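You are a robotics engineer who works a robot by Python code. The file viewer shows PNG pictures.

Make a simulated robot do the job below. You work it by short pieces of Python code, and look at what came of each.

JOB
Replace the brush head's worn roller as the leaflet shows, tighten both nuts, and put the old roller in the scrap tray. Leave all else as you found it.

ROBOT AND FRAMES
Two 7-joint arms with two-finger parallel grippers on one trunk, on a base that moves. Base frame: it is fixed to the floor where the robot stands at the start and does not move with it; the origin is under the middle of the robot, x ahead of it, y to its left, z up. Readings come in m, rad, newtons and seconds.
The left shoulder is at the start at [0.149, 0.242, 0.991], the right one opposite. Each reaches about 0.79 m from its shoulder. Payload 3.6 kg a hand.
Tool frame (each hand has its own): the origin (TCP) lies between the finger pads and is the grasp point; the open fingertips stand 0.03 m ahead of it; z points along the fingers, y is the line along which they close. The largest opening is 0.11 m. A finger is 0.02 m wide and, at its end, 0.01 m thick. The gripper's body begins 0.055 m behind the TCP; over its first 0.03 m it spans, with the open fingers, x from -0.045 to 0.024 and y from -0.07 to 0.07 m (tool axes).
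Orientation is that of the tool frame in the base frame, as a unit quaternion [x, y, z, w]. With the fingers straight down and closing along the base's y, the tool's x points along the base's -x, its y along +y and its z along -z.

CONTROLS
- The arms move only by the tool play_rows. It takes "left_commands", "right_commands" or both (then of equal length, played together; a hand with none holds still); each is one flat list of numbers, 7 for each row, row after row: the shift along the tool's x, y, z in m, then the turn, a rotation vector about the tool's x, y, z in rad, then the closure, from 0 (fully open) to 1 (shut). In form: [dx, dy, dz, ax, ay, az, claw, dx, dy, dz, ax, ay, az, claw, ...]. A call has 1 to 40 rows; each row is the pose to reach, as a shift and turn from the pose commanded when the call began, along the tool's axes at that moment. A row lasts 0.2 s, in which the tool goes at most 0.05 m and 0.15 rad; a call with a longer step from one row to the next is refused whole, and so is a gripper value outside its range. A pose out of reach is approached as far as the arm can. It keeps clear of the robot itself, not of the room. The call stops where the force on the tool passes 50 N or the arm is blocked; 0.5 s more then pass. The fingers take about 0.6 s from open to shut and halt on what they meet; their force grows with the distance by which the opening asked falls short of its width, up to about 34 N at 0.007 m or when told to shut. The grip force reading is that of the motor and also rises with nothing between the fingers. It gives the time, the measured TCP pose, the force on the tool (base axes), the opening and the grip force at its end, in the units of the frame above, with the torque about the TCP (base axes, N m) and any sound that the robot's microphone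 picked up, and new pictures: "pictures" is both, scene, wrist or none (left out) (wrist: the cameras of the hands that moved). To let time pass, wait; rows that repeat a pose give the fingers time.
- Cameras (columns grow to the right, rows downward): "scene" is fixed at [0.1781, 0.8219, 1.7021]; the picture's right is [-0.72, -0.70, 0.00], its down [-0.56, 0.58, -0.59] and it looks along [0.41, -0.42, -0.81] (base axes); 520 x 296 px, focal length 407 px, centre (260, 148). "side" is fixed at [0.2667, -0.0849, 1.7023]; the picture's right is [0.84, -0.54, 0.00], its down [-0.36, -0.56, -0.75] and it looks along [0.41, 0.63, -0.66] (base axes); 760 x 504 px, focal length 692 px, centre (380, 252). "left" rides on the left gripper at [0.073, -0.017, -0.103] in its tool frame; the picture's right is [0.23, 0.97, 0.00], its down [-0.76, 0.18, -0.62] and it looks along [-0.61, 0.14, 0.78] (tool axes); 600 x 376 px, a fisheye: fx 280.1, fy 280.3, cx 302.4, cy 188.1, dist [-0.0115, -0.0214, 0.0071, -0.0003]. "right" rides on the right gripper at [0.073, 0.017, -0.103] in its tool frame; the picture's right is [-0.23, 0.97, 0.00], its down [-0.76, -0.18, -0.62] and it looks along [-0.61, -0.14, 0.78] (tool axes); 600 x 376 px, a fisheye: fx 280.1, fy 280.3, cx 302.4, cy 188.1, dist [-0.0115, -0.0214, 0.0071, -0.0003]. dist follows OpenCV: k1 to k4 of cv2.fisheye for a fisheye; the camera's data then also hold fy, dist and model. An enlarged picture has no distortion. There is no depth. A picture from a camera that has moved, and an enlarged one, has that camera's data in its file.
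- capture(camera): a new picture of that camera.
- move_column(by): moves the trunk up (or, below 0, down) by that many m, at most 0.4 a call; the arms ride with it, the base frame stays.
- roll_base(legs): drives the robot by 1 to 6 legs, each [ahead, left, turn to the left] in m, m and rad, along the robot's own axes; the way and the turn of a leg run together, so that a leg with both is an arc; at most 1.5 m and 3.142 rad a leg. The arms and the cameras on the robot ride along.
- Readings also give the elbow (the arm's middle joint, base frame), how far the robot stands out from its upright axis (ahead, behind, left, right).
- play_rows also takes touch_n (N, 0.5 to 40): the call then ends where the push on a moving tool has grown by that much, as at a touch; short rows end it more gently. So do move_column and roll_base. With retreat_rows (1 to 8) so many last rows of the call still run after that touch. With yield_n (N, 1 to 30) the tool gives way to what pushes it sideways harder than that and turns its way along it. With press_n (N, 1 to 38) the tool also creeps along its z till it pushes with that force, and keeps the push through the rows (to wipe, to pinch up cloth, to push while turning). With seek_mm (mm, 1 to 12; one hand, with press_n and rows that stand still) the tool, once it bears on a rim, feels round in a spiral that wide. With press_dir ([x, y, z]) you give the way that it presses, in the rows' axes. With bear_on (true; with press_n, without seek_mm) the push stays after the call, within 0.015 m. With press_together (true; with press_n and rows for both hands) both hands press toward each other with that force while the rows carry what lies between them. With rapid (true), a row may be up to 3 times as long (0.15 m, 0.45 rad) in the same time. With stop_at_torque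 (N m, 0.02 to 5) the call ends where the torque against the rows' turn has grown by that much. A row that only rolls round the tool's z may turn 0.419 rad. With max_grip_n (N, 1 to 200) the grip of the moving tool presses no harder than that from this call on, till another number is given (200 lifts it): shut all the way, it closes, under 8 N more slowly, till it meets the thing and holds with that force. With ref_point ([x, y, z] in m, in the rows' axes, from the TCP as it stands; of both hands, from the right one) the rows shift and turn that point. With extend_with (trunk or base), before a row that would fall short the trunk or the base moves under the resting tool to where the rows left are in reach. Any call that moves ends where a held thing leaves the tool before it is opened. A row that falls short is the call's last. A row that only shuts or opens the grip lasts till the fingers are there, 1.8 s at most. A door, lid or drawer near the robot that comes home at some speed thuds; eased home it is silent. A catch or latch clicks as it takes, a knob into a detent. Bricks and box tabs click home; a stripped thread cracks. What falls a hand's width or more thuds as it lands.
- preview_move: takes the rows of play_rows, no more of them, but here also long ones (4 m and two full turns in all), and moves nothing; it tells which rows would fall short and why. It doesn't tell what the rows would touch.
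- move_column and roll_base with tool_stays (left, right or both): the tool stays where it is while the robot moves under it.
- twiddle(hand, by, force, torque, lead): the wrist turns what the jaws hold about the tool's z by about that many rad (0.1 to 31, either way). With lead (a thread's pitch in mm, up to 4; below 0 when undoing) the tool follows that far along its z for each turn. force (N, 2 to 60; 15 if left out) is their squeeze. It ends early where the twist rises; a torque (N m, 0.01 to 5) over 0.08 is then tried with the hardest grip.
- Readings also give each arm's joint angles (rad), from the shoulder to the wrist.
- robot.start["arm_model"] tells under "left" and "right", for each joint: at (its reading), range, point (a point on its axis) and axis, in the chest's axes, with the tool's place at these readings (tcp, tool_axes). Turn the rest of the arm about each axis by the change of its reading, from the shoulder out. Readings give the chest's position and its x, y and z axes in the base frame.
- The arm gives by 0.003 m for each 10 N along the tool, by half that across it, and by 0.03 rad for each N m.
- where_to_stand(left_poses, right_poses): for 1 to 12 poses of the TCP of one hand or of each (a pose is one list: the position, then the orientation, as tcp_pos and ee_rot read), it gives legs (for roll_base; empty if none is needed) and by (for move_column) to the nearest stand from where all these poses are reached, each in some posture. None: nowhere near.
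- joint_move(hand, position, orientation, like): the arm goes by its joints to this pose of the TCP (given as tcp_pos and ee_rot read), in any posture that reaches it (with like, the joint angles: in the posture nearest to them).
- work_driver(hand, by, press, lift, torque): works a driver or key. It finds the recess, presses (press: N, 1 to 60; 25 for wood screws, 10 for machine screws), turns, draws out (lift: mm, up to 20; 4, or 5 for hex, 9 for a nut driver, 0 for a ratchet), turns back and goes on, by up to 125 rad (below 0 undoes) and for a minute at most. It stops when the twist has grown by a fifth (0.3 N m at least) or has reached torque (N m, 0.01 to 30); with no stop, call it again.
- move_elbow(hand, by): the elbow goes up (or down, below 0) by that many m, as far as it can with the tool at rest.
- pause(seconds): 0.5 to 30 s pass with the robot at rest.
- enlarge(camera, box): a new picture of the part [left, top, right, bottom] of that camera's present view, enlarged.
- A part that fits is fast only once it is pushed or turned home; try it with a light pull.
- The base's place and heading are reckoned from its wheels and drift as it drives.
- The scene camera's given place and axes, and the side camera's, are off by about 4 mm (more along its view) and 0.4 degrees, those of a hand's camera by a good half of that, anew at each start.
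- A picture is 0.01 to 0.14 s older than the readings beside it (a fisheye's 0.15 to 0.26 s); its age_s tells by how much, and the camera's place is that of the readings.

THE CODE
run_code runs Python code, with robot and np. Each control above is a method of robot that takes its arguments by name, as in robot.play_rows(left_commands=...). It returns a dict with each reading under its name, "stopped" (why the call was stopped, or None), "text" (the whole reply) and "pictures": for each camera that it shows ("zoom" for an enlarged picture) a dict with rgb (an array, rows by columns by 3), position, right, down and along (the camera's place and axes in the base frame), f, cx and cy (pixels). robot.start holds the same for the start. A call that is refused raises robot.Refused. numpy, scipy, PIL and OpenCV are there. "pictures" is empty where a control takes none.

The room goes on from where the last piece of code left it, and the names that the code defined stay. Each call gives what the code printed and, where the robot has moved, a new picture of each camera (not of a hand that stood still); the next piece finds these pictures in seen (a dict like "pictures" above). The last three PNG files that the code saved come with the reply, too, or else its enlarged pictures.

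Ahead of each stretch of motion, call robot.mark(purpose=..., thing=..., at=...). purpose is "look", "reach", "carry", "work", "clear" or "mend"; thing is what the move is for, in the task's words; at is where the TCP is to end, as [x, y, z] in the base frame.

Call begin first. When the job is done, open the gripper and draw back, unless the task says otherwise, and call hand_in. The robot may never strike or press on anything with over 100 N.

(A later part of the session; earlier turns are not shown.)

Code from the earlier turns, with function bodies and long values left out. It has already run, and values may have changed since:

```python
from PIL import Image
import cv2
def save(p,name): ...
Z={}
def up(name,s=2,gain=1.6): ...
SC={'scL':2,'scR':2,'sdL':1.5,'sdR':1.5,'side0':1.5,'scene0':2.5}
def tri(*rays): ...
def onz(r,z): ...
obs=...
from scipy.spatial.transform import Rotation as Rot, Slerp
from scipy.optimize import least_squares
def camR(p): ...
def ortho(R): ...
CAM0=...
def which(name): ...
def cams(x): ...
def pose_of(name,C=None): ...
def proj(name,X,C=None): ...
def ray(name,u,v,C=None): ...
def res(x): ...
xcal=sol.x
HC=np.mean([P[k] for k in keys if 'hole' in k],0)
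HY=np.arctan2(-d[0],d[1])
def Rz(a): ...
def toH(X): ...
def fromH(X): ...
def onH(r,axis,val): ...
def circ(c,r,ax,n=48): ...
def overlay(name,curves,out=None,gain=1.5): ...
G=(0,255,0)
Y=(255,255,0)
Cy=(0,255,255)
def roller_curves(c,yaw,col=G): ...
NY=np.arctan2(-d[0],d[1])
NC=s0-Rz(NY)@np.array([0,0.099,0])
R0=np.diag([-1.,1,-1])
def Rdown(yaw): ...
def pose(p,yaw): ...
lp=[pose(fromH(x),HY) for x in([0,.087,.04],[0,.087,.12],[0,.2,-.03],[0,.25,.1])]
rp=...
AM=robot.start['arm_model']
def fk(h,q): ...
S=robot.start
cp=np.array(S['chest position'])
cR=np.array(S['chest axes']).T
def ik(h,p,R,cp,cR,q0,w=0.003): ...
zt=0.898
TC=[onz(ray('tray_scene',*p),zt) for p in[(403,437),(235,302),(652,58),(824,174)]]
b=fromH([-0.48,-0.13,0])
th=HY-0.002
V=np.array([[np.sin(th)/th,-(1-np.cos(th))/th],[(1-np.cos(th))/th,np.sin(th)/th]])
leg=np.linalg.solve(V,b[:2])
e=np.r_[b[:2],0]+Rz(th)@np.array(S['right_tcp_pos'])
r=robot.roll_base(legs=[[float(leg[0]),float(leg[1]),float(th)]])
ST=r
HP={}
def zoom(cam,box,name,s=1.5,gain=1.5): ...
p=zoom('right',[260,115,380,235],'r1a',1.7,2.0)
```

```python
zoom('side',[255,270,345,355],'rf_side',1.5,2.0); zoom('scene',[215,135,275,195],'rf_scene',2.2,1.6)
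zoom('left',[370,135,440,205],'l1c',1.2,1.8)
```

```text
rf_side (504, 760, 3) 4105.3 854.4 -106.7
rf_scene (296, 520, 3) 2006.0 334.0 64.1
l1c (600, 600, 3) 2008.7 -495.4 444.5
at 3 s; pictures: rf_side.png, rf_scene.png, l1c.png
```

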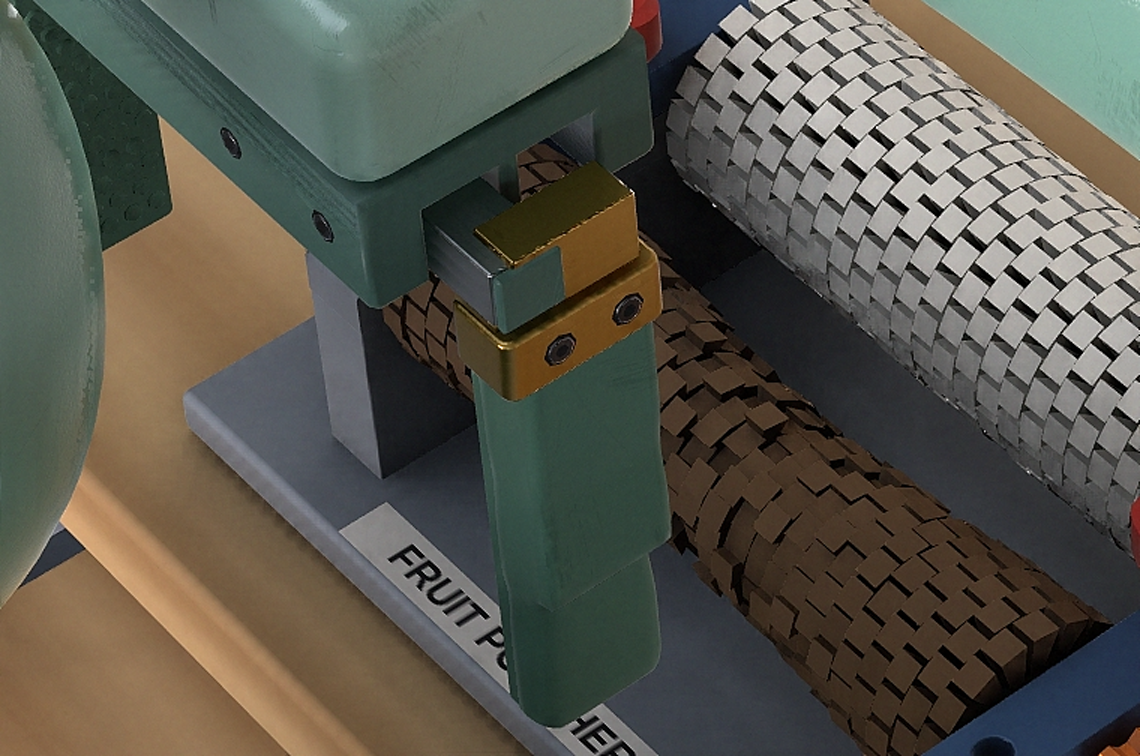

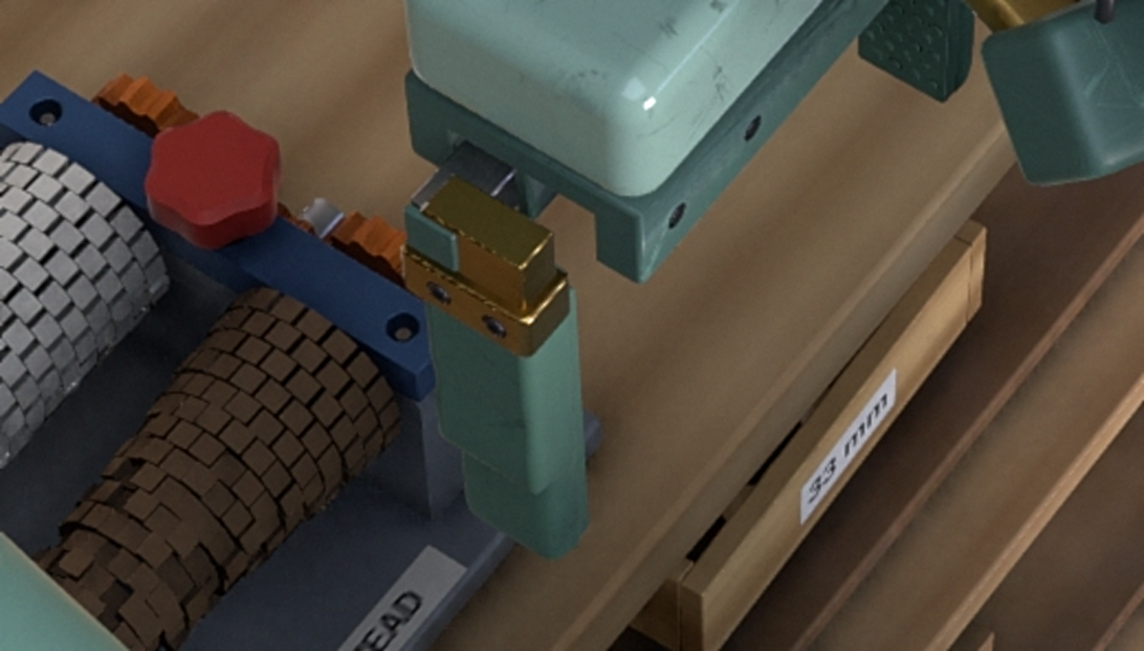

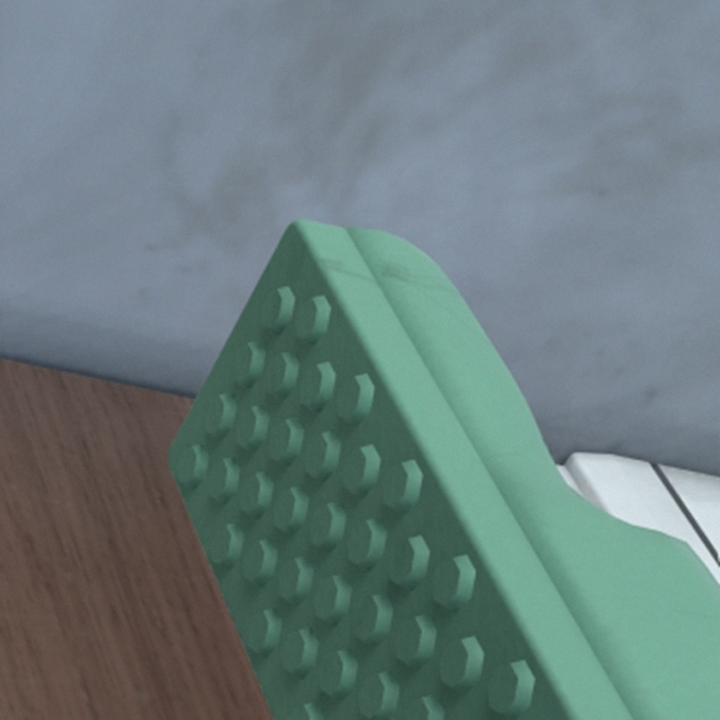

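```python
SC.update({'lf_w':1.5})
HP['lf_w']=('left',{h:(np.array(S[h+'_tcp_pos']),np.array(S[h+'_ee_rot']),S[h+'_opening']) for h in('left','right')})
# nominal mounts from readings
MO={'left':[], 'right':[]}
def addmount(h,pic,st):
    Rt=Rot.from_quat(st[h+'_ee_rot']).as_matrix(); MO[h].append((Rt.T@(np.array(pic['position'])-st[h+'_tcp_pos']),Rt.T@ortho(camR(pic))))
for h in MO: addmount(h,S['pictures'][h],S); addmount(h,seen[h],ST)
def mount(h): return np.mean([m[0] for m in MO[h]],0),ortho(np.mean([m[1] for m in MO[h]],0))
for h in MO: print([m[0] for m in MO[h]])
# observations: (picture, feature, u, v, sigma px)
OB=[]
for k,o in obs.items():
    if k[:2] in('L_','R_'):
        for n,u,v in o: OB.append((n,k,u,v,1.2 if 'hole' in k else 2))
OB+=[('r1a','R_hole_near',368,471,1.5),('r1a','R_hole_far',506,954,1.5),('r1a','R_near_out',298,422,2),('r1a','R_near_in',413,399,2),('r1a','R_far_out',471,1001,2),('r1a','R_far_in',563,989,2),('r1a','R_post_bot_out',305,212,3),('r1a','R_post_bot_in',405,194,3),('r1a','R_nut',449,824,3),
('r1b','L_post_bot_in',409,394,3),('r1b','L_post_bot_out',521,368,3),('r1b','L_near_out',723,557,2.5),
('r1b','T:right:+:+',177,394,4),('r1b','T:right:-:+',175,672,4),('r1c','T:right:+:-',426,221,4),('r1c','T:right:-:-',553,465,4),
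('rf_side','T:right:-:+',174,213,2),('rf_scene','T:right:-:-',857,52,2),('rf_scene','T:right:+:-',944,103,2),
('l1c','T:left:+:+',294,216,4),('l1c','T:left:-:+',166,459,4),('lf_w','T:left:+:-',643,253,2),('lf_w','T:left:-:-',644,388,3)]
PAR={'head':[*HC,HY],'dim':[.0491,.0587,.0869,.0075,.0112,.060,.0207],'tip':[.010,0.0,.030],'scene':list(xcal[:6]),'side':list(xcal[6:]),'left':[0.]*6,'right':[0.]*6}
PRI={'head':([*HC,HY],[.05,.05,.05,.1]),'dim':(PAR['dim'][:],[.003]*7),'tip':([.010,0.0,.030],[.0007,.0005,.0004]),
 'scene':([0]*6,[.01,.01,.006,.008,.008,.015]),'side':([0]*6,[.01,.01,.006,.008,.008,.015]),'left':([0]*6,[.0025]*3+[.004]*3),'right':([0]*6,[.0025]*3+[.004]*3)}
def toolpose(name,h):
    cam,d=HP[name]
    if cam==h:
        mp,mR=MNT[h]; Rt=ortho(camR(Z[name]))@mR.T; return np.array(Z[name]['position'])-Rt@mp,Rt,d[h][2]
    return d[h][0],Rot.from_quat(d[h][1]).as_matrix(),d[h][2]
def featH(k,A):
    a,L,c,w,hb,hp,hn=A['dim']; s=1 if k[0]=='L' else -1; t=k[2:]
    if k in A: return np.array(A[k])
    if t=='nut': return np.array([0,s*c,hn])
    if t=='hole_mid': return np.array([0,s*c,0])
    if t.startswith('hole'): return np.array([-a if 'near' in t else a,s*c,0])
    v=s*(c+w if t.endswith('out') else c-w)
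    if t.startswith('post_bot'): return np.array([-L-0.0004,v,-hp])
    if t.startswith('post_top'): return np.array([(-L if 'near' in t else L),v,-hb])
    return np.array([-L if 'near' in t else L,v,0])
def featW(n,k,A):
    if k.startswith('T:'):
        _,h,sx,sy=k.split(':'); p,R,o=toolpose(n,h); w,dy,z=A['tip']
        return p+R@np.array([w*(1 if sx=='+' else -1),(o/2+dy)*(1 if sy=='+' else -1),z])
    return Rz(A['head'][3])@featH(k,A)+np.array(A['head'][:3])
def pose_of(name,A=None):
    A=A or PAR; c=which(name)
    if c: x=np.array(A[c]); return CAM0[c][0]+x[:3],Rot.from_rotvec(x[3:]).as_matrix()@CAM0[c][1]
    h=HP[name][0]; x=np.array(A[h]); R=ortho(camR(Z[name])); return np.array(Z[name]['position'])+R@x[:3],R@Rot.from_rotvec(x[3:]).as_matrix()
def BA(show=2.0):
    global PAR,HC,HY,MNT
    MNT={h:mount(h) for h in MO}; ks=list(PAR); idx=np.cumsum([0]+[len(PAR[k]) for k in ks])
    un=lambda x:{k:x[idx[i]:idx[i+1]] for i,k in enumerate(ks)}
    def f(x):
        A=un(x); r=[]
        for n,k,u,v,s in OB: r+=list((proj(n,featW(n,k,A),A)-[u,v])/s)
        for k in ks: r+=list((A[k]-np.array(PRI[k][0]))/np.array(PRI[k][1]))
        return np.array(r)
    s=least_squares(f,np.concatenate([np.array(PAR[k],float) for k in ks]),x_scale=0.001); PAR=un(s.x); sd=un(np.sqrt(np.diag(np.linalg.inv(s.jac.T@s.jac))))
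    for k in ks: print(k,(PAR[k]*1000).round(1),'+-',(sd[k]*1000).round(1))
    for i,o in enumerate(OB):
        if np.abs(s.fun[2*i:2*i+2]).max()>show: print(o,(s.fun[2*i:2*i+2]*o[4]).round(1))
    HC=np.array(PAR['head'][:3]); HY=PAR['head'][3]; print('rms',np.sqrt(np.mean(s.fun**2)))
NC_H=toH(NC); TC_H=toH(np.array(TC)); NYr=NY-HY
BA()
```

```text
[array([ 0.0738, -0.0147, -0.1034]), array([ 0.0732, -0.0164, -0.1026])]
[array([ 0.0764,  0.0168, -0.1048]), array([ 0.0749,  0.0182, -0.1026])]
head [628.  604.1 914.1 162. ] +- [1.1 0.7 1.4 2.2]
dim [49.5 59.2 87.3  7.7 11.2 60.5 20.6] +- [0.3 0.3 0.5 0.1 3.  0.4 0.3]
tip [ 9.8  1.  29.9] +- [0.1 0.3 0.4]
scene [4.2 7.3 0.9 5.  4.9 2.9] +- [2.6 2.6 3.4 2.2 2.2 2.5]
side [11.4 14.7 -5.6  0.1  3.5  0.4] +- [2.7 3.2 3.7 1.9 1.8 2.6]
left [-1.1 -1.3 -0.4  0.5 -0.9  0.3] +- [0.7 0.7 1.  3.8 3.8 2.2]
right [-0.1  0.5  1.8  3.7 -0.5  3. ] +- [0.4 0.4 0.9 1.7 2.2 1.7]
('scL', 'L_near_in', 708, 415, 2) [-2.6 -4.5]
rms 0.6573452801503592
at 3 s; pictures: none, as the robot has not moved
```

```python
def mount(h): return np.array([0.073,0.017 if h=='right' else -0.017,-0.103]),ortho(np.mean([m[1] for m in MO[h]],0))
BA()
def topview(name,c,half=0.022,n=440,gain=1.6):
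    # up = +u (away), left = +v
    g=(np.arange(n)+.5)/n*2*half-half; VV,UU=np.meshgrid(-g,-g)
    X=fromH(np.c_[UU.ravel()+c[0],VV.ravel()+c[1],np.full(n*n,c[2])]); uv=proj(name,X)/SC.get(name,1)-0.5
    im=cv2.remap(Z[name]['rgb'],uv[:,0].reshape(n,n).astype(np.float32),uv[:,1].reshape(n,n).astype(np.float32),cv2.INTER_CUBIC)
    im=np.ascontiguousarray(np.clip(im*gain,0,255).astype(np.uint8)); return im
def nutview(name,c):
    im=topview(name,c,gain=2.0)
    for a in range(0,360,30):
        t=np.radians(a); d=np.array([-np.sin(t),-np.cos(t)]); cv2.line(im,tuple((220+d*150).astype(int)),tuple((220+d*170).astype(int)),G,1); cv2.putText(im,str(a),tuple((208+d*190+[0,14]).astype(int)),0,.4,G,1)
    cv2.circle(im,(220,220),145,Y,1);cv2.circle(im,(220,220),2,Y,1); return im
cR_=[0,-.0873,.0206]; cL_=[0,.0873,.0206]
Image.fromarray(np.vstack([np.hstack([nutview(n,cR_) for n in('sdR','scR','r1a')]),np.hstack([nutview(n,cL_) for n in('sdL','scL','head_side')])])).save('nuts.png')

from scipy.interpolate import PchipInterpolator
def cur(h):
    pic=robot.capture(camera=h)['pictures'][h]; mp,mR=MNT[h]; Rt=ortho(camR(pic))@mR.T
    return np.array(pic['position'])-Rt@mp,Rt
def read(h): return np.array(ST[h+'_tcp_pos']),Rot.from_quat(ST[h+'_ee_rot']).as_matrix()
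def claw(o): return float(np.clip(1-o/0.11,0,1))
def path(p0,R0_,c0,wps,vmax=0.036,wmax=0.13,rad=0.03,n=None,nmin=3):
    # wps: (pos,R,claw); corners rounded, eased speed
    Ps=[np.array(p0)]+[np.array(w[0],float) for w in wps]; Rs=Rot.from_matrix([R0_]+[w[1] for w in wps]); Cs=[c0]+[w[2] for w in wps]
    seg=[max(np.linalg.norm(Ps[i+1]-Ps[i])/vmax,(Rs[i].inv()*Rs[i+1]).magnitude()/wmax,1e-3) for i in range(len(wps))]
    T=np.r_[0,np.cumsum(seg)]; tot=T[-1]; k=min(rad/vmax,tot/2)
    t=np.linspace(-k,tot+k,600); tc=np.clip(t,0,tot)
    rv=(Rs[0].inv()*Slerp(T,Rs)(tc)).as_rotvec()
    D=np.c_[np.array([np.interp(tc,T,np.array(Ps)[:,j]) for j in range(3)]).T,rv,np.interp(tc,T,Cs)]
    m=max(int(k/(t[1]-t[0])),1); ker=np.hanning(2*m+1); ker/=ker.sum()
    D=np.array([np.convolve(np.pad(D[:,j],m,'edge'),ker,'valid') for j in range(7)]).T
    N=n or max(int(np.ceil((tot+2*k)*1.12))+1,nmin)
    s=np.arange(1,N+1)/N; s=s-0.12*np.sin(2*np.pi*s)/(2*np.pi)*1.0
    out=np.array([np.interp(s,np.linspace(0,1,600),D[:,j]) for j in range(7)]).T
    out[:,:3]=(out[:,:3]-p0)@R0_; out[:,6]=np.clip(out[:,6],0,1); return out
CL={'left':0.,'right':0.}
def show(h):
    p,R=cur(h); pr,Rr=read(h); e=Rot.from_matrix(Rz(-HY)@R@R0.T).as_rotvec()
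    print(h,'camTCP(H)',(toH(p)*1000).round(1),'read(H)',(toH(pr)*1000).round(1),'zaxis(H)',(Rz(-HY)@R[:,2]).round(4),'yaw',round(np.degrees(e[2]),2),'F(H)',(Rz(-HY)@np.array(ST[h+'_contact_force'])).round(1),'T',ST[h+'_torque'],'open',ST[h+'_opening'],ST[h+'_gripper_force'],'q',ST[h+'_joint angles'])
def extra(r):
    skip=('left_','right_','t:','trunk travel','robot x','stands out','chest ')
    print('t',r.get('t'),'stopped',r['stopped'],[l for l in r['text'].split('\n') if not l.startswith(skip)])
def play(rows,**kw):
    global ST
    a={h+'_commands':[float(x) for x in np.array(v).ravel()] for h,v in rows.items()}
    r=robot.play_rows(**a,**kw); ST={**ST,**r}
    for h,v in rows.items(): CL[h]=float(np.array(v)[-1][6])
    extra(r)
    for h in rows: show(h)
    return r
def plan(h,wps,**kw):
    p,R=cur(h); return path(p,R,CL[h],wps,**kw)
def prev(rows): print(robot.preview_move(**{h+'_commands':[float(x) for x in np.array(v).ravel()] for h,v in rows.items()})['text'])
def W(u,v,z,yaw,c): return (fromH([u,v,z]),Rdown(HY+np.radians(yaw)),c)
def mark(pu,th,at): robot.mark(purpose=pu,thing=th,at=[float(x) for x in at])
show('right');show('left')
```

```text
head [628.5 604.9 912.  162. ] +- [1.1 0.7 1.4 2.2]
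dim [49.8 59.6 87.9  7.7 11.2 60.8 20.7] +- [0.3 0.3 0.5 0.1 3.  0.4 0.3]
tip [ 9.7  0.4 29.9] +- [0.1 0.3 0.4]
scene [ 4.4 11.3  4.7  3.   8.   2.3] +- [2.6 2.6 3.4 2.2 2.2 2.5]
side [12.3 10.3 -2.6  0.9  6.   1.3] +- [2.7 3.2 3.7 1.9 1.8 2.6]
left [ 0.3 -1.6  1.   0.6 -0.4  0.4] +- [0.7 0.6 1.  3.8 3.8 2.2]
right [-0.4 -1.9  1.2 -0.3  0.6  3.9] +- [0.4 0.4 0.9 1.6 2.2 1.7]
('scL', 'L_near_in', 708, 415, 2) [-2.1 -4. ]
rms 0.6705367333880147
right camTCP(H) [-151.9  -65.8  161. ] read(H) [-150.   -67.   161.4] zaxis(H) [-0.0028  0.0014 -1.    ] yaw -0.05 F(H) [-0.2  0.1  0.1] T [-0.03, -0.01, 0.0] open 0.1098 0.1 q [2.627, 0.0, -1.286, 1.635, -1.614, 2.175, -2.098]
left camTCP(H) [-260.8  358.6  163.2] read(H) [-260.5  358.   163.7] zaxis(H) [-0.0008 -0.0007 -1.    ] yaw -0.0 F(H) [ 0.1  0.6 -0.4] T [-0.03, 0.0, -0.02] open 0.1099 0.1 q [2.545, 0.005, 0.941, 1.976, -0.054, 2.25, 0.054]
at 3 s; pictures: nuts.png
```

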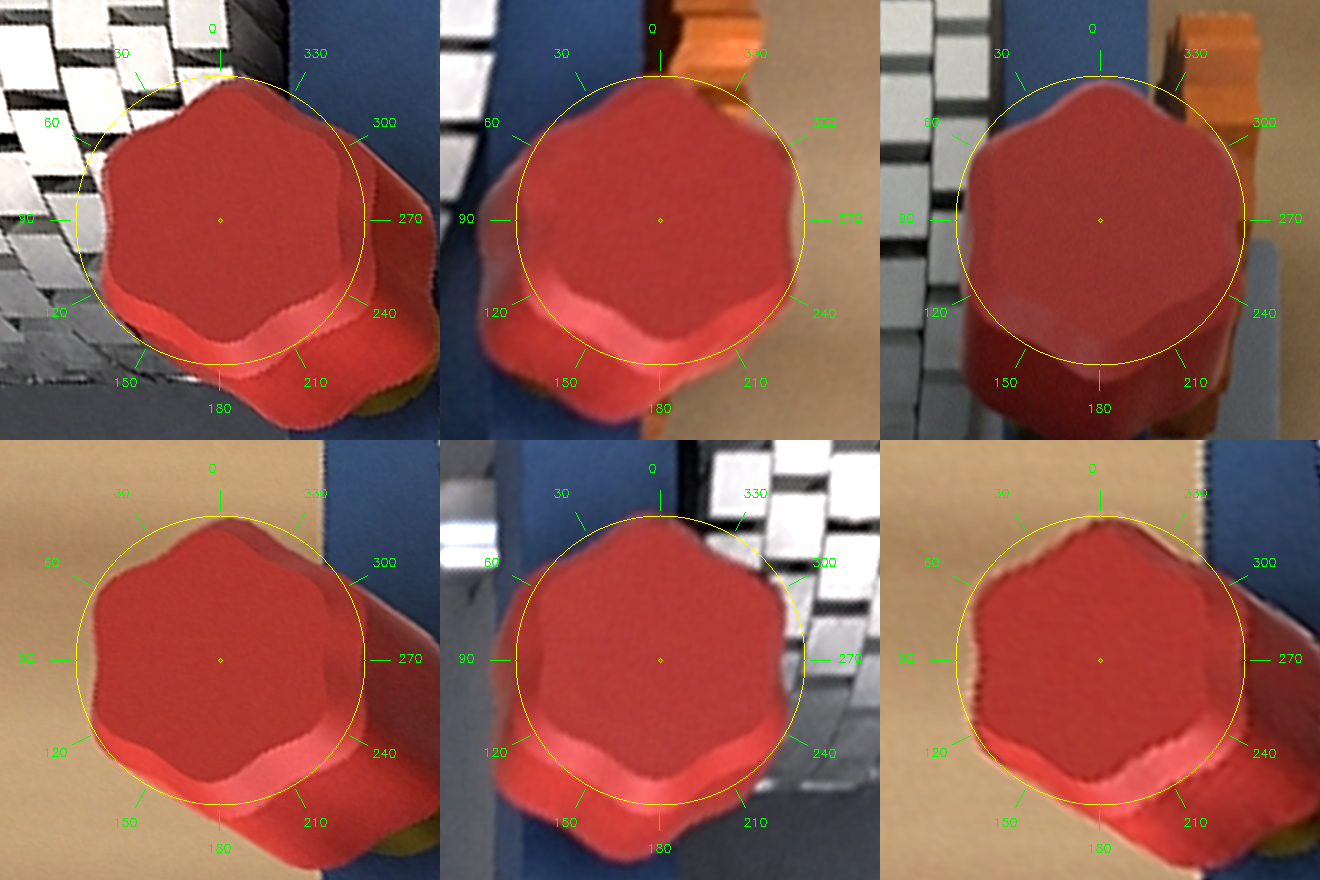

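```python
cB=PAR['dim'][2]
rows=plan('right',[W(-0.01,-cB,0.09,-56,claw(0.044)),W(0,-cB,0.062,-60,claw(0.044))]); print(len(rows)); prev({'right':rows})
mark('reach','gear-end nut',fromH([0,-cB,0.039]))
r=play({'right':rows})
```

```text
13
every row is in reach
t 7.2 stopped None ["right joints allow a turn about the tool's z of: [4.712, -1.571]"]
right camTCP(H) [ -1.4 -89.5  63.9] read(H) [  0.7 -90.8  63.2] zaxis(H) [-0.0001  0.0002 -1.    ] yaw -59.88 F(H) [ 0.2 -0.5  0.1] T [0.01, 0.01, 0.0] open 0.0442 0.0 q [2.393, 0.08, -1.546, 1.496, -1.808, 2.04, -1.34]
at 7 s; pictures: scene, right, side
```

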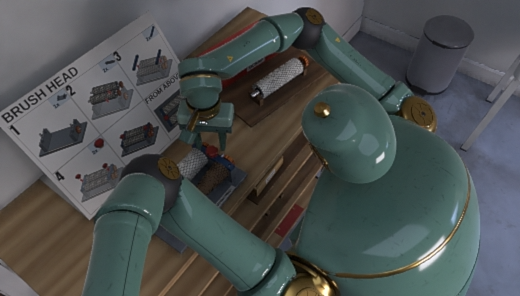

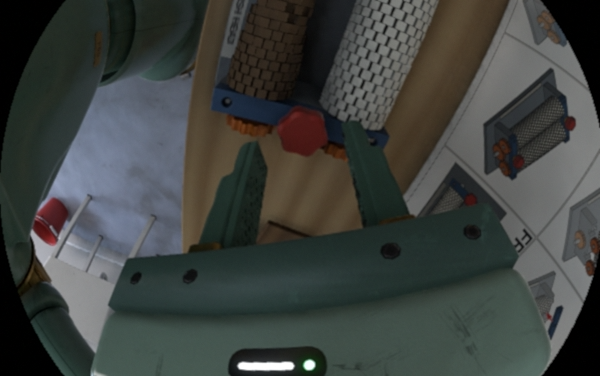

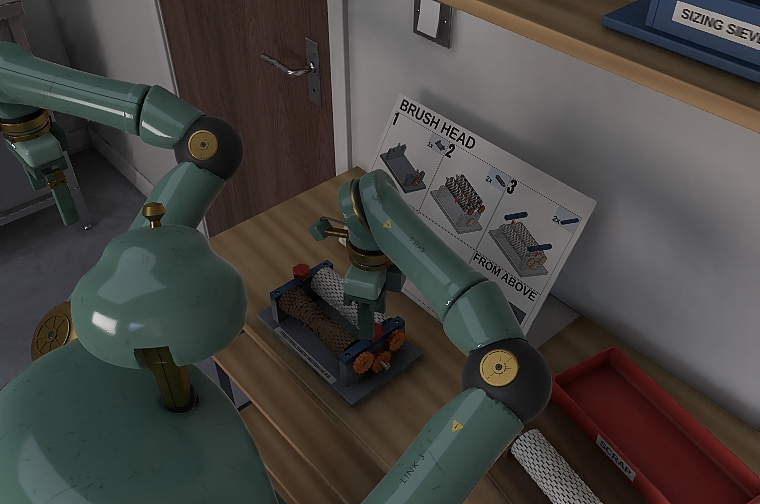

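```python
addmount('right',seen['right'],ST)
def feats(name,ks,col=G): return [(featW(name,k,PAR)[None],col) for k in ks]
RK=['R_hole_near','R_hole_far','R_nut','R_near_in','R_near_out','R_far_in','R_far_out']; LK=[k.replace('R_','L_') for k in RK]
TK=lambda h:['T:%s:%s:%s'%(h,a,b) for a in'+-' for b in'+-']
def pr(name,ks):
    H,Wd=np.array(Z[name]['rgb'].shape[:2])*SC[name]
    print(name,{k:tuple(float(x) for x in uv.round(0)) for k in ks for uv in [proj(name,featW(name,k,PAR))] if 0<uv[0]<Wd and 0<uv[1]<H})
zoom('right',[205,40,400,235],'r2',2,2.0); zoom('side',[330,300,420,380],'r2side',1.5,2.2); zoom('scene',[185,122,245,180],'r2scene',2.2,1.8)
for n in('r2','r2side','r2scene'): pr(n,RK+TK('right'))
```

```text
r2 (600, 600, 3) 736.0 299.6 462.6
r2side (504, 760, 3) 4361.9 411.5 -302.4
r2scene (296, 520, 3) 2075.2 489.7 132.7
r2 {'R_hole_near': (196.0, 434.0), 'R_hole_far': (996.0, 663.0), 'R_nut': (619.0, 636.0), 'R_near_in': (114.0, 340.0), 'R_near_out': (101.0, 473.0), 'R_far_in': (1097.0, 630.0), 'R_far_out': (1038.0, 733.0), 'T:right:+:+': (809.0, 574.0), 'T:right:+:-': (361.0, 670.0), 'T:right:-:+': (836.0, 743.0), 'T:right:-:-': (420.0, 825.0)}
r2side {'R_hole_near': (311.0, 518.0), 'R_hole_far': (778.0, 200.0), 'R_nut': (548.0, 267.0), 'R_near_in': (230.0, 523.0), 'R_near_out': (294.0, 580.0), 'R_far_in': (789.0, 145.0), 'R_far_out': (854.0, 196.0), 'T:right:+:+': (550.0, 108.0), 'T:right:+:-': (458.0, 311.0), 'T:right:-:+': (666.0, 135.0), 'T:right:-:-': (578.0, 339.0)}
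r2scene {'R_hole_near': (733.0, 486.0), 'R_hole_far': (365.0, 262.0), 'R_nut': (537.0, 315.0), 'R_near_in': (748.0, 534.0), 'R_near_out': (794.0, 483.0), 'R_far_in': (307.0, 264.0), 'R_far_out': (354.0, 217.0), 'T:right:+:+': (422.0, 299.0), 'T:right:+:-': (640.0, 315.0), 'T:right:-:+': (438.0, 223.0), 'T:right:-:-': (653.0, 238.0)}
at 7 s; pictures: r2.png, r2side.png, r2scene.png
```

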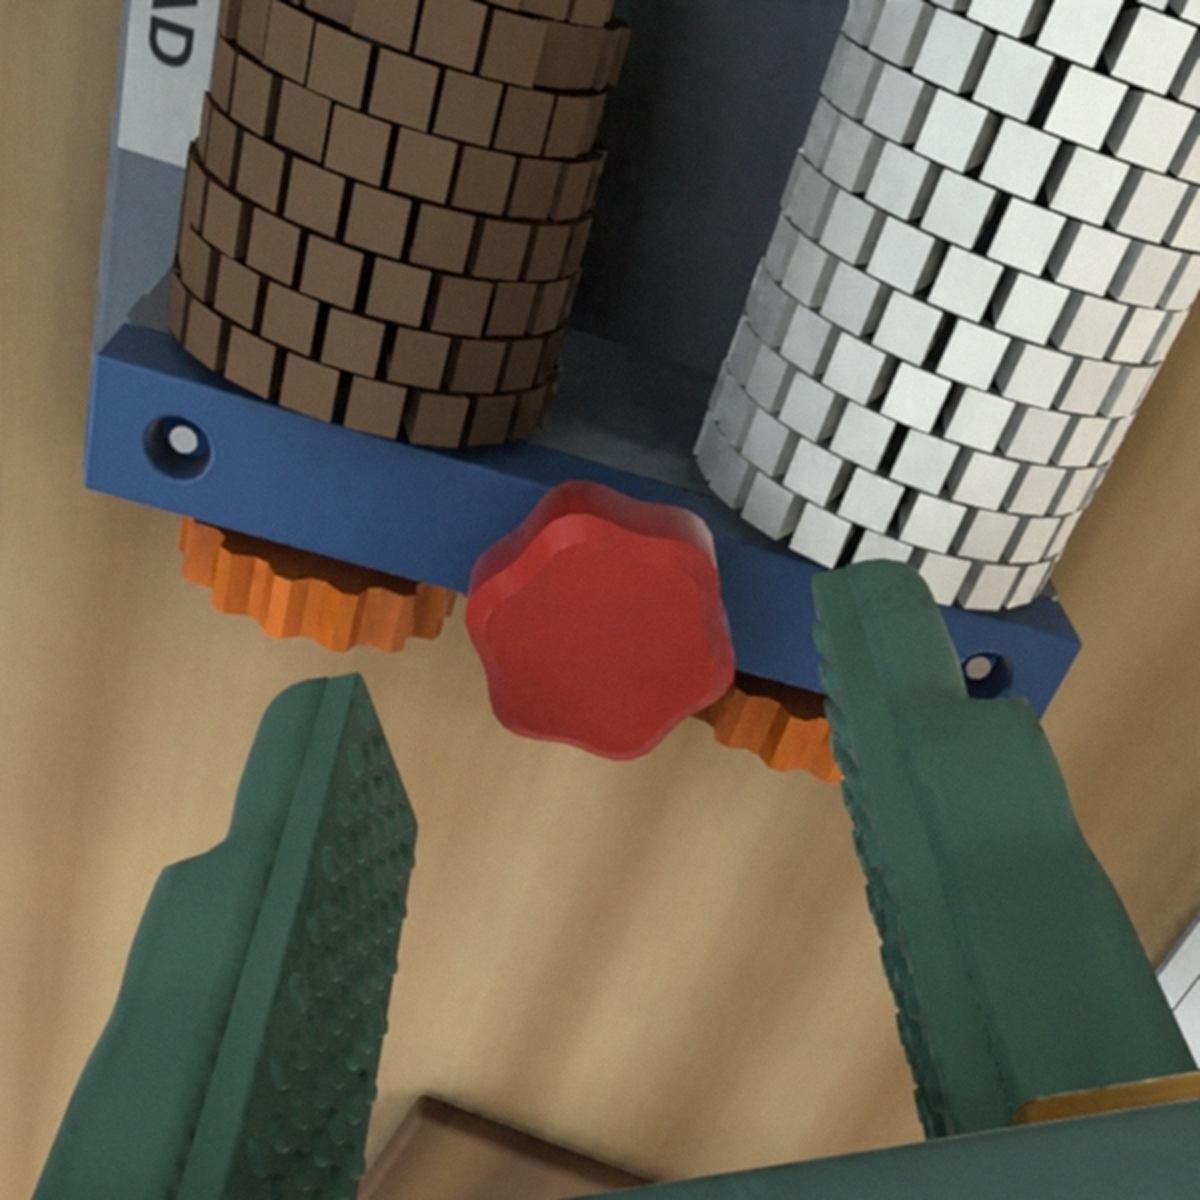

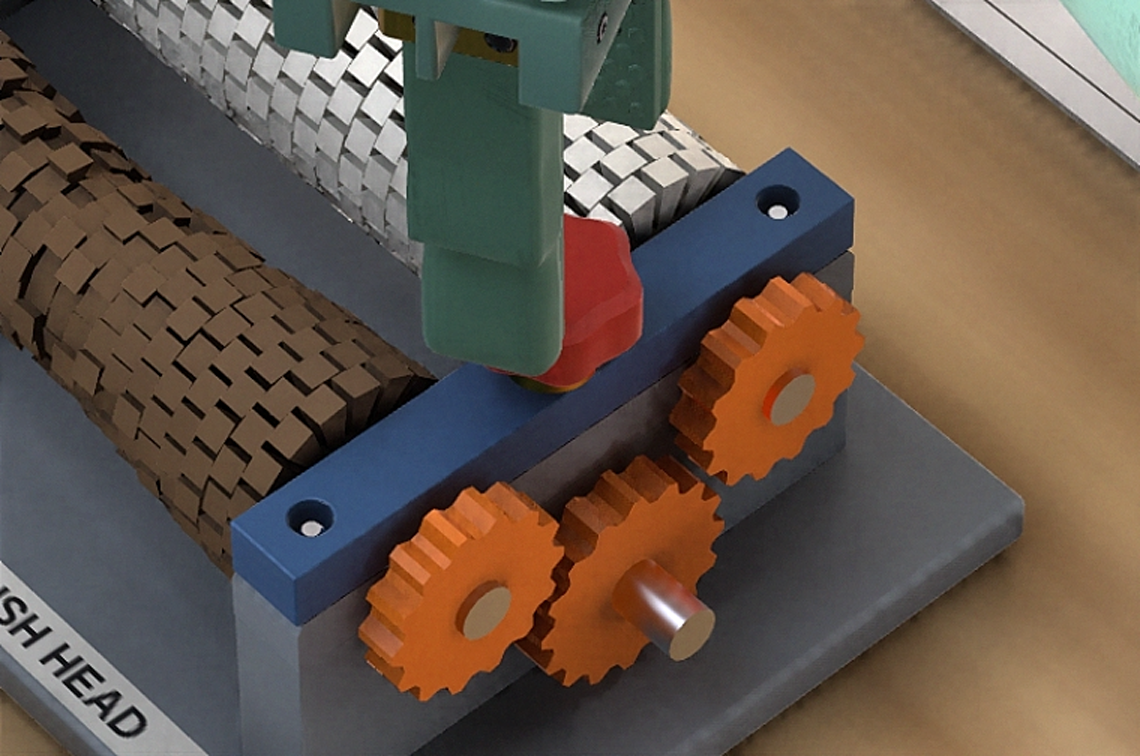

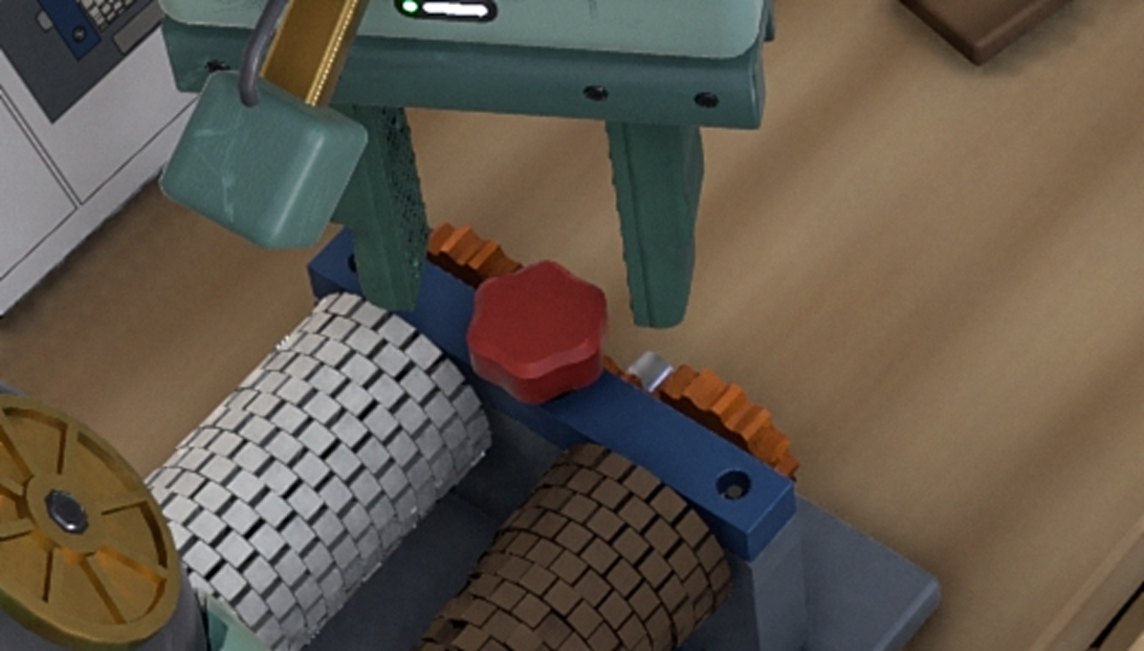

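```python
STOP={'r1a':'s1','r1b':'s1','r1c':'s1','rf_side':'s1','rf_scene':'s1','r2':'s2','r2side':'s2','r2scene':'s2'}
STH={}
def newstop(s,h,names,sig=.002):
    PAR[s]=np.zeros(6); PRI[s]=([0]*6,[sig]*3+[.005]*3); STH[s]=h
    for n in names: STOP[n]=s
newstop('s1','right',[]); newstop('s2','right',[])
def toolpose0(name,h):
    cam,d=HP[name]; s=STOP.get(name)
    if cam!=h and s and STH[s]==h:
        name=[n for n in STOP if STOP[n]==s and HP[n][0]==h][0]; cam=h
    if cam==h:
        mp,mR=MNT[h]; Rt=ortho(camR(Z[name]))@mR.T; return np.array(Z[name]['position'])-Rt@mp,Rt,d[h][2]
    return d[h][0],Rot.from_quat(d[h][1]).as_matrix(),d[h][2]
_TP={}
def toolpose(name,h,A=None):
    A=A or PAR
    key=(name,h,STOP.get(name),id(Z[name]))
    if key not in _TP: _TP[key]=toolpose0(name,h)
    p,R,o=_TP[key]; s=STOP.get(name)
    if s and STH[s]==h: return p+A[s][:3],Rot.from_rotvec(np.array(A[s][3:])).as_matrix()@R,o
    return p,R,o
def featW(n,k,A):
    if k.startswith('T:'):
        _,h,sx,sy=k.split(':'); p,R,o=toolpose(n,h,A); w,dy,z=A['tip']
        return p+R@np.array([w*(1 if sx=='+' else -1),(o/2+dy)*(1 if sy=='+' else -1),z])
    return Rz(A['head'][3])@featH(k,A)+np.array(A['head'][:3])
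def pose_of(name,A=None):
    A=A or PAR; c=which(name)
    if c: x=np.array(A[c]); return CAM0[c][0]+x[:3],Rot.from_rotvec(x[3:]).as_matrix()@CAM0[c][1]
    h=HP[name][0]; x=np.array(A[h]); p,Rt,_=toolpose(name,h,A); mp,mR=MNT[h]; R=Rt@mR
    return p+Rt@mp+R@x[:3],R@Rot.from_rotvec(x[3:]).as_matrix()
MNT={h:mount(h) for h in MO}; MNTF=dict(MNT)
def mount(h): return MNTF[h]
OB+=[('r2','R_hole_near',178,447,2),('r2','R_hole_far',986,676,3),('r2','R_near_in',97,355,3),('r2','R_near_out',86,486,2.5),('r2','R_far_in',1082,643,2.5),('r2','R_nut',607,650,3),
('r2','T:right:+:+',811,575,2.5),('r2','T:right:+:-',359,671,2.5),('r2','T:right:-:-',418,826,2.5),
('r2side','T:right:-:+',658,131,2),('r2side','R_hole_near',310,517,1.2),('r2side','R_hole_far',778,201,1.2),('r2side','R_near_in',230,521,2),('r2side','R_near_out',295,578,2),('r2side','R_far_in',790,147,2),('r2side','R_far_out',854,197,2),('r2side','R_post_top_near_out',298,626,2),('r2side','R_post_top_far_out',853,247,2),
('r2scene','T:right:+:+',415,310,2),('r2scene','T:right:+:-',633,326,2),('r2scene','R_hole_near',733,485,1.2)]
BA(); 
def true(name,h):
    p,R,o=toolpose(name,h); e=Rot.from_matrix(Rz(-HY)@R@R0.T).as_rotvec(); print('true',h,(toH(p)*1000).round(1),'tip',(toH(p+R[:,2]*.03)*1000).round(1),'z',(Rz(-HY)@R[:,2]).round(4),'yaw',round(np.degrees(e[2]),2)); return p,R
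true('r2','right'); show('right')
```

```text
head [626.6 603.9 913.6 162.7] +- [1.5 1.5 1.6 3.7]
dim [49.7 59.4 87.7  7.7 11.7 60.7 20.7] +- [0.2 0.2 0.4 0.1 0.4 0.4 0.3]
tip [ 9.7  0.6 29.9] +- [0.1 0.2 0.4]
scene [0.4 9.8 2.4 2.9 4.  2.4] +- [2.9 3.  3.  2.1 2.1 3.8]
side [ 8.  10.4 -3.9  1.   2.1  1.4] +- [3.2 3.1 3.  1.5 1.6 3.8]
left [ 0.3 -1.5  0.5  0.5 -0.4  0.4] +- [0.7 0.6 0.6 3.8 3.8 2.2]
right [-0.6 -1.5  0.7  2.5  1.5  2.8] +- [0.5 0.5 0.6 3.  2.8 1.7]
s1 [-0.1 -1.4  0.6  1.6  1.   0.7] +- [1.4 1.4 1.4 3.1 3.1 3.5]
s2 [-0.3  0.5 -0.4  0.4  1.5 -1.5] +- [1.5 1.4 1.5 4.4 3.8 3.6]
('scL', 'L_near_out', 659, 469, 2) [-1.4 -4.3]
('scL', 'L_near_in', 708, 415, 2) [-2.5 -4.7]
rms 0.5949845485133346
true right [  0.4 -88.4  61.9] tip [  0.3 -88.3  31.9] z [-0.0019  0.0003 -1.    ] yaw -60.0
right camTCP(H) [  0.5 -88.9  62.4] read(H) [  2.7 -90.1  61.6] zaxis(H) [-0.0005 -0.0004 -1.    ] yaw -59.91 F(H) [ 0.2 -0.5  0.1] T [0.01, 0.01, 0.0] open 0.0442 0.0 q [2.393, 0.08, -1.546, 1.496, -1.808, 2.04, -1.34]
at 7 s; pictures: none, as the robot has not moved
```

```python
cB=PAR['dim'][2]
OFF={'left':(np.zeros(3),np.eye(3)),'right':(np.array(PAR['s2'][:3]),Rot.from_rotvec(np.array(PAR['s2'][3:])).as_matrix())}
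_cur=cur
def cur(h):
    p,R=_cur(h); return p+OFF[h][0],OFF[h][1]@R
rows=plan('right',[W(0,-cB,0.039,-60,claw(0.037))],vmax=0.012,rad=0.004); print(rows)
r=play({'right':rows})
zoom('right',[205,60,400,255],'r3',1.5,2.0)
mark('work','gear-end nut',fromH([0,-cB,0.039]))
r=robot.twiddle(hand='right',by=-6.28,force=25,torque=1.0,lead=-1.5); ST={**ST,**r}; extra(r); show('right')
zoom('right',[205,60,400,255],'r4',1.5,2.0); zoom('scene',[185,122,245,180],'r4scene',2.2,1.8)
```

```text
[[ 0.0001  0.      0.0031 -0.0002 -0.0002  0.      0.6087]
 [ 0.0004  0.      0.0115 -0.0007 -0.0006  0.      0.6318]
 [ 0.0006  0.      0.0198 -0.0013 -0.001   0.0001  0.6549]
 [ 0.0008  0.0001  0.0229 -0.0015 -0.0012  0.0001  0.6636]]
t 8.3 stopped None ["right joints allow a turn about the tool's z of: [4.712, -1.745]"]
right camTCP(H) [  0.8 -86.5  37.8] read(H) [ -0.1 -89.1  38.9] zaxis(H) [-0.0033 -0.0011 -1.    ] yaw -60.37 F(H) [-0.5  0.1 -0.3] T [0.0, 0.01, 0.02] open 0.0378 0.1 q [2.346, 0.087, -1.555, 1.541, -1.827, 1.997, -1.283]
r3 (600, 600, 3) 759.2 299.6 400.1
t 24.3 stopped None ['fingers rolled: -6.283', 'strokes: 3']
right camTCP(H) [  0.4 -87.2  39.5] read(H) [  1.6 -87.4  41. ] zaxis(H) [ 0.0038 -0.0052 -1.    ] yaw -60.37 F(H) [ 1.  -0.5 -0.3] T [0.01, 0.03, 0.01] open 0.0451 0.1 q [2.435, 0.082, -1.653, 1.539, -1.688, 1.885, -1.264]
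r4 (600, 600, 3) 759.2 299.6 400.1
r4scene (296, 520, 3) 2075.2 489.7 132.7
at 24 s; pictures: scene, right, side, r3.png, r4.png, r4scene.png
```

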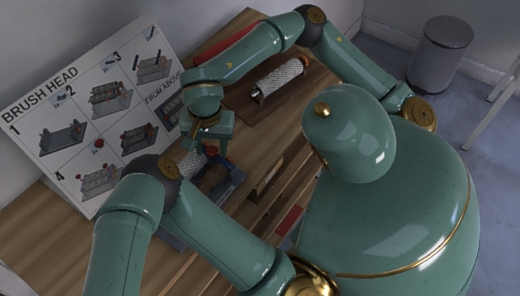

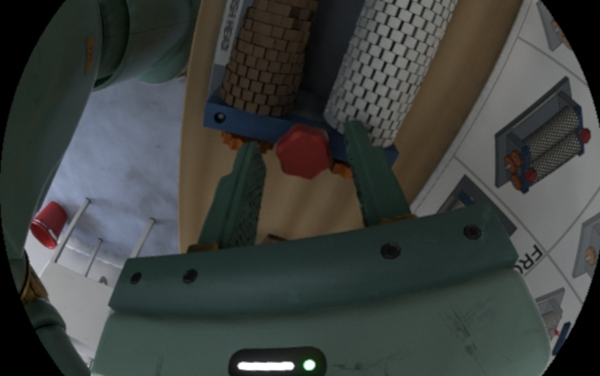

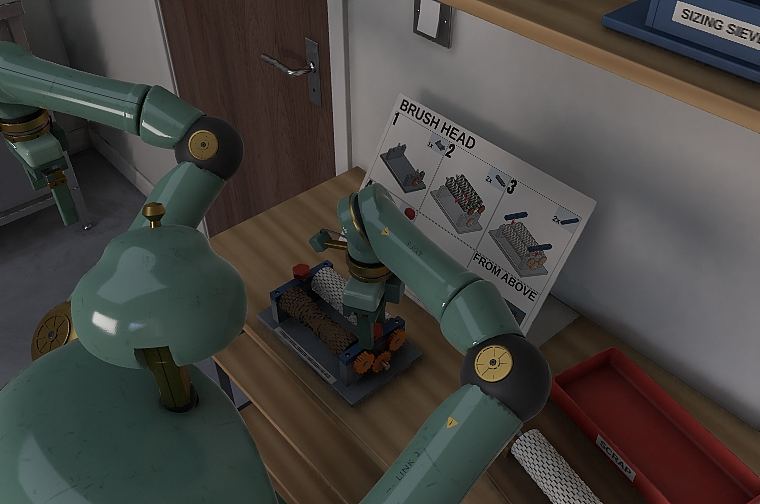

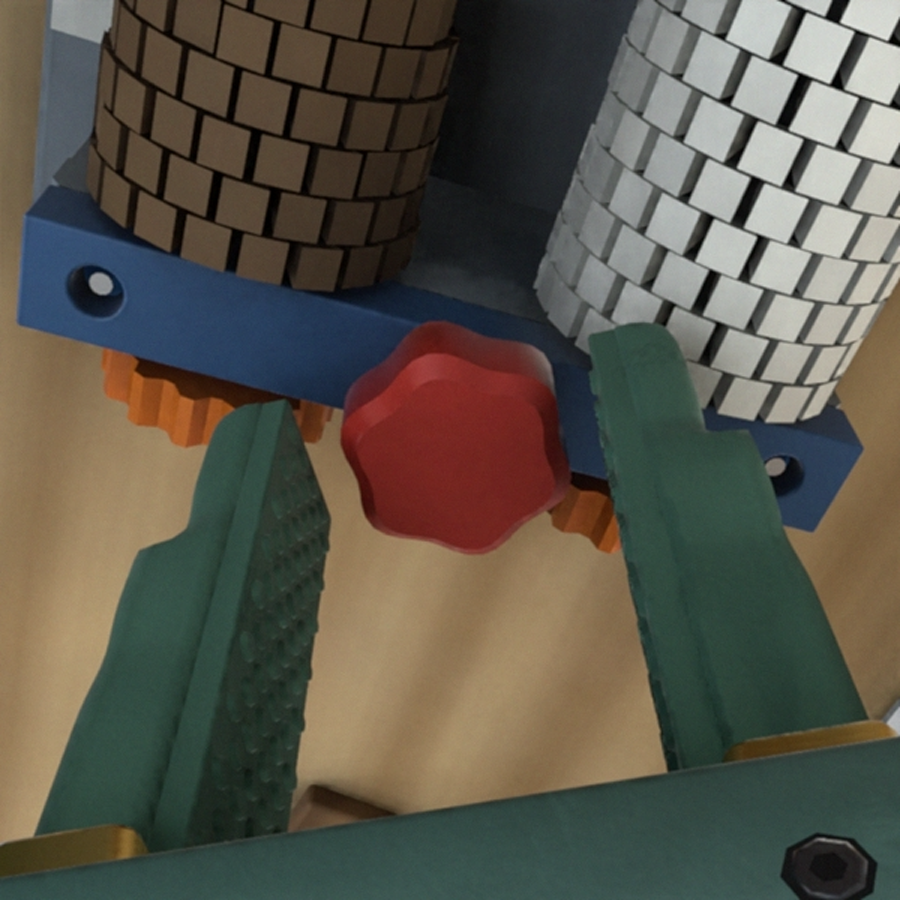

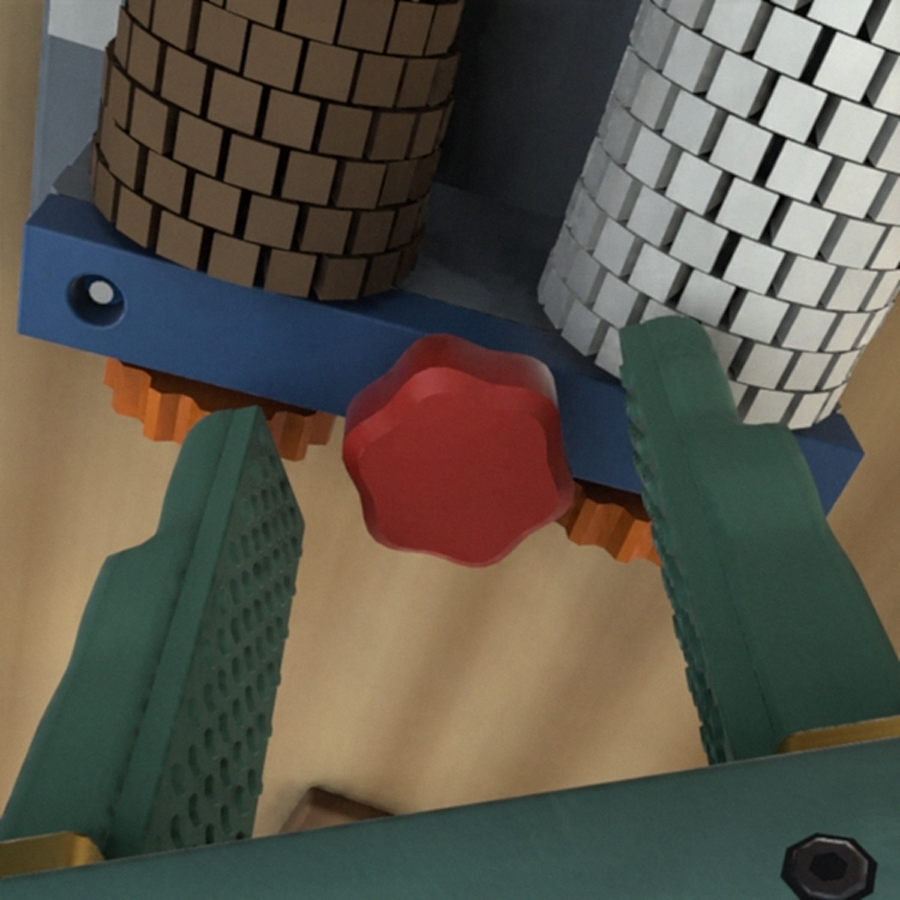

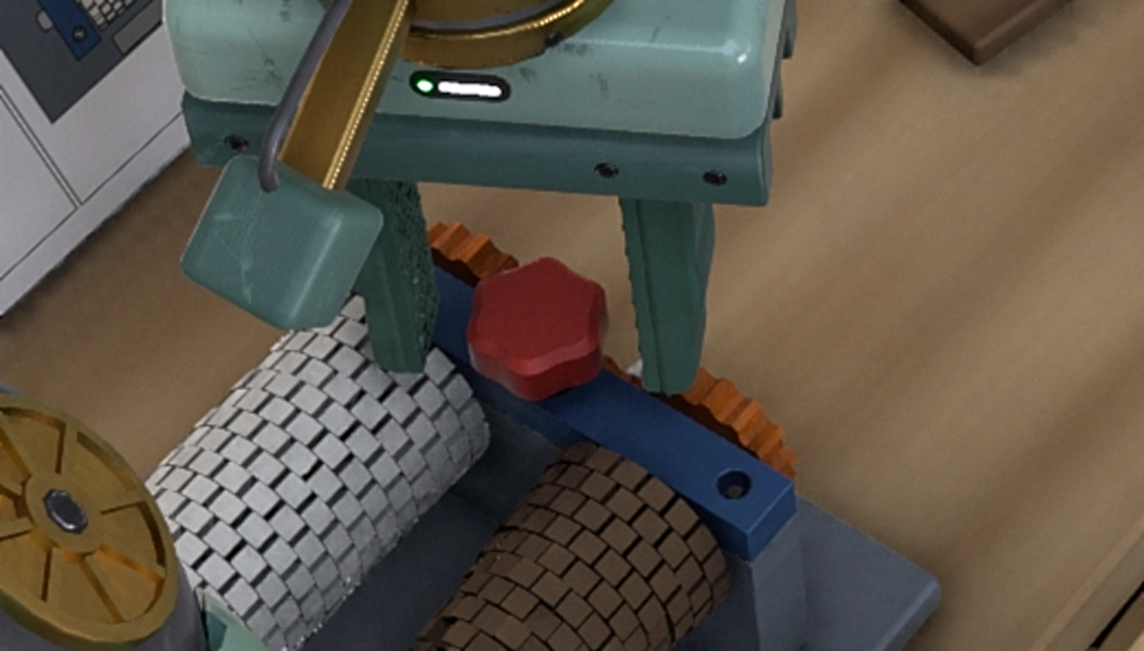

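```python
def pnp(h,ob,name=None,sig=.003,sr=.004):
    # true tool pose from picture points (all else fixed); ob: (pic,feature,u,v,sigma)
    names=list(dict.fromkeys([o[0] for o in ob])); s='tmp'; STH[s]=h
    for n in list(STOP):
        if STOP[n]==s: del STOP[n]
    name=name or names[0]
    for n in names+[name]: STOP[n]=s
    for k in list(_TP):
        if k[2]==s: del _TP[k]
    def f(x):
        A={**PAR,s:x}; return np.r_[np.concatenate([(proj(n,featW(n,k,A),A)-[u,v])/sg for n,k,u,v,sg in ob]),x/np.array([sig]*3+[sr]*3)]
    so=least_squares(f,np.zeros(6),x_scale=.001); A={**PAR,s:so.x}; p,R,o=toolpose(name,h,A)
    e=Rot.from_matrix(Rz(-HY)@R@R0.T).as_rotvec()
    print('true',h,(toH(p)*1000).round(1),'tip',(toH(p+R[:,2]*.03)*1000).round(1),'z',(Rz(-HY)@R[:,2]).round(4),'yaw',round(np.degrees(e[2]),2),'corr',(so.x*1000).round(1),'maxres',np.abs(so.fun).max().round(1))
    for n in names+[name]:
        if HP[n][0]==h: FIX[n]=pose_of(n,A)
        TRUE[n]=(h,p,R,o)
    for n in set(names+[name]): del STOP[n]
    return p,R
FIX={};TRUE={}
_pose_of=pose_of
def pose_of(name,A=None):
    if name in FIX and name not in STOP: return FIX[name]
    return _pose_of(name,A)
pnp('right',[('r3','R_hole_near',96,292,1.5),('r3','R_near_in',24,215,2),('r3','R_near_out',18,324,2),('r3','R_far_in',863,449,2),('r3','R_far_out',814,531,2)])
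pnp('right',[('r4','R_hole_near',97,300,1.5),('r4','R_near_in',26,225,2),('r4','R_near_out',19,332,2),('r4','R_far_in',864,454,2),('r4scene','T:right:+:+',425,372,2),('r4scene','T:right:+:-',644,391,2)])
def redmask(n):
    im=Z[n]['rgb'].astype(float); return (im[...,0]>1.9*im[...,1])&(im[...,2]>0.72*im[...,1])&(im[...,0]>25)
from scipy import ndimage as ndi
def redc(n):
    m=ndi.binary_fill_holes(ndi.binary_opening(redmask(n),iterations=2)); l,k=ndi.label(m); i=np.argmax(ndi.sum(m,l,range(1,k+1)))+1; y,x=np.nonzero(l==i); return (np.array([x.mean(),y.mean()])+.5)*SC[n]
print(redc('r2scene'),redc('r4scene'),proj('r4scene',fromH([0,-cB,.016]))-proj('r4scene',fromH([0,-cB,.015])))
zoom('side',[330,300,420,380],'r4side',1.5,2.2)
cur_=[]
for u in(-0.033,0.033):
    cur_+=[(fromH(circ([u,-.076,-0.0165],0.023,1)),G),(fromH(circ([u,-.099,-0.0165],0.019,1)),Cy)]
overlay('r3',cur_,gain=2);overlay('r4',cur_,gain=2)
```

```text
true right [ -0.4 -87.9  41.8] tip [ -0.5 -88.   11.8] z [-0.0021 -0.002  -1.    ] yaw -60.27 corr [-1.3 -1.1  3.6 -0.3  0.2  0.2] maxres 1.2
true right [ -1.  -86.9  41.6] tip [ -0.9 -87.1  11.6] z [ 0.0035 -0.0056 -1.    ] yaw -60.31 corr [-1.7  0.6  1.6 -0.   1.8 -0.4] maxres 0.9
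[539.4453 331.4057] [538.2692 327.5721] [-0.4565 -2.7752]
r4side (504, 760, 3) 4361.9 411.5 -302.4
at 24 s; pictures: r4side.png, r3_ov.png, r4_ov.png
```

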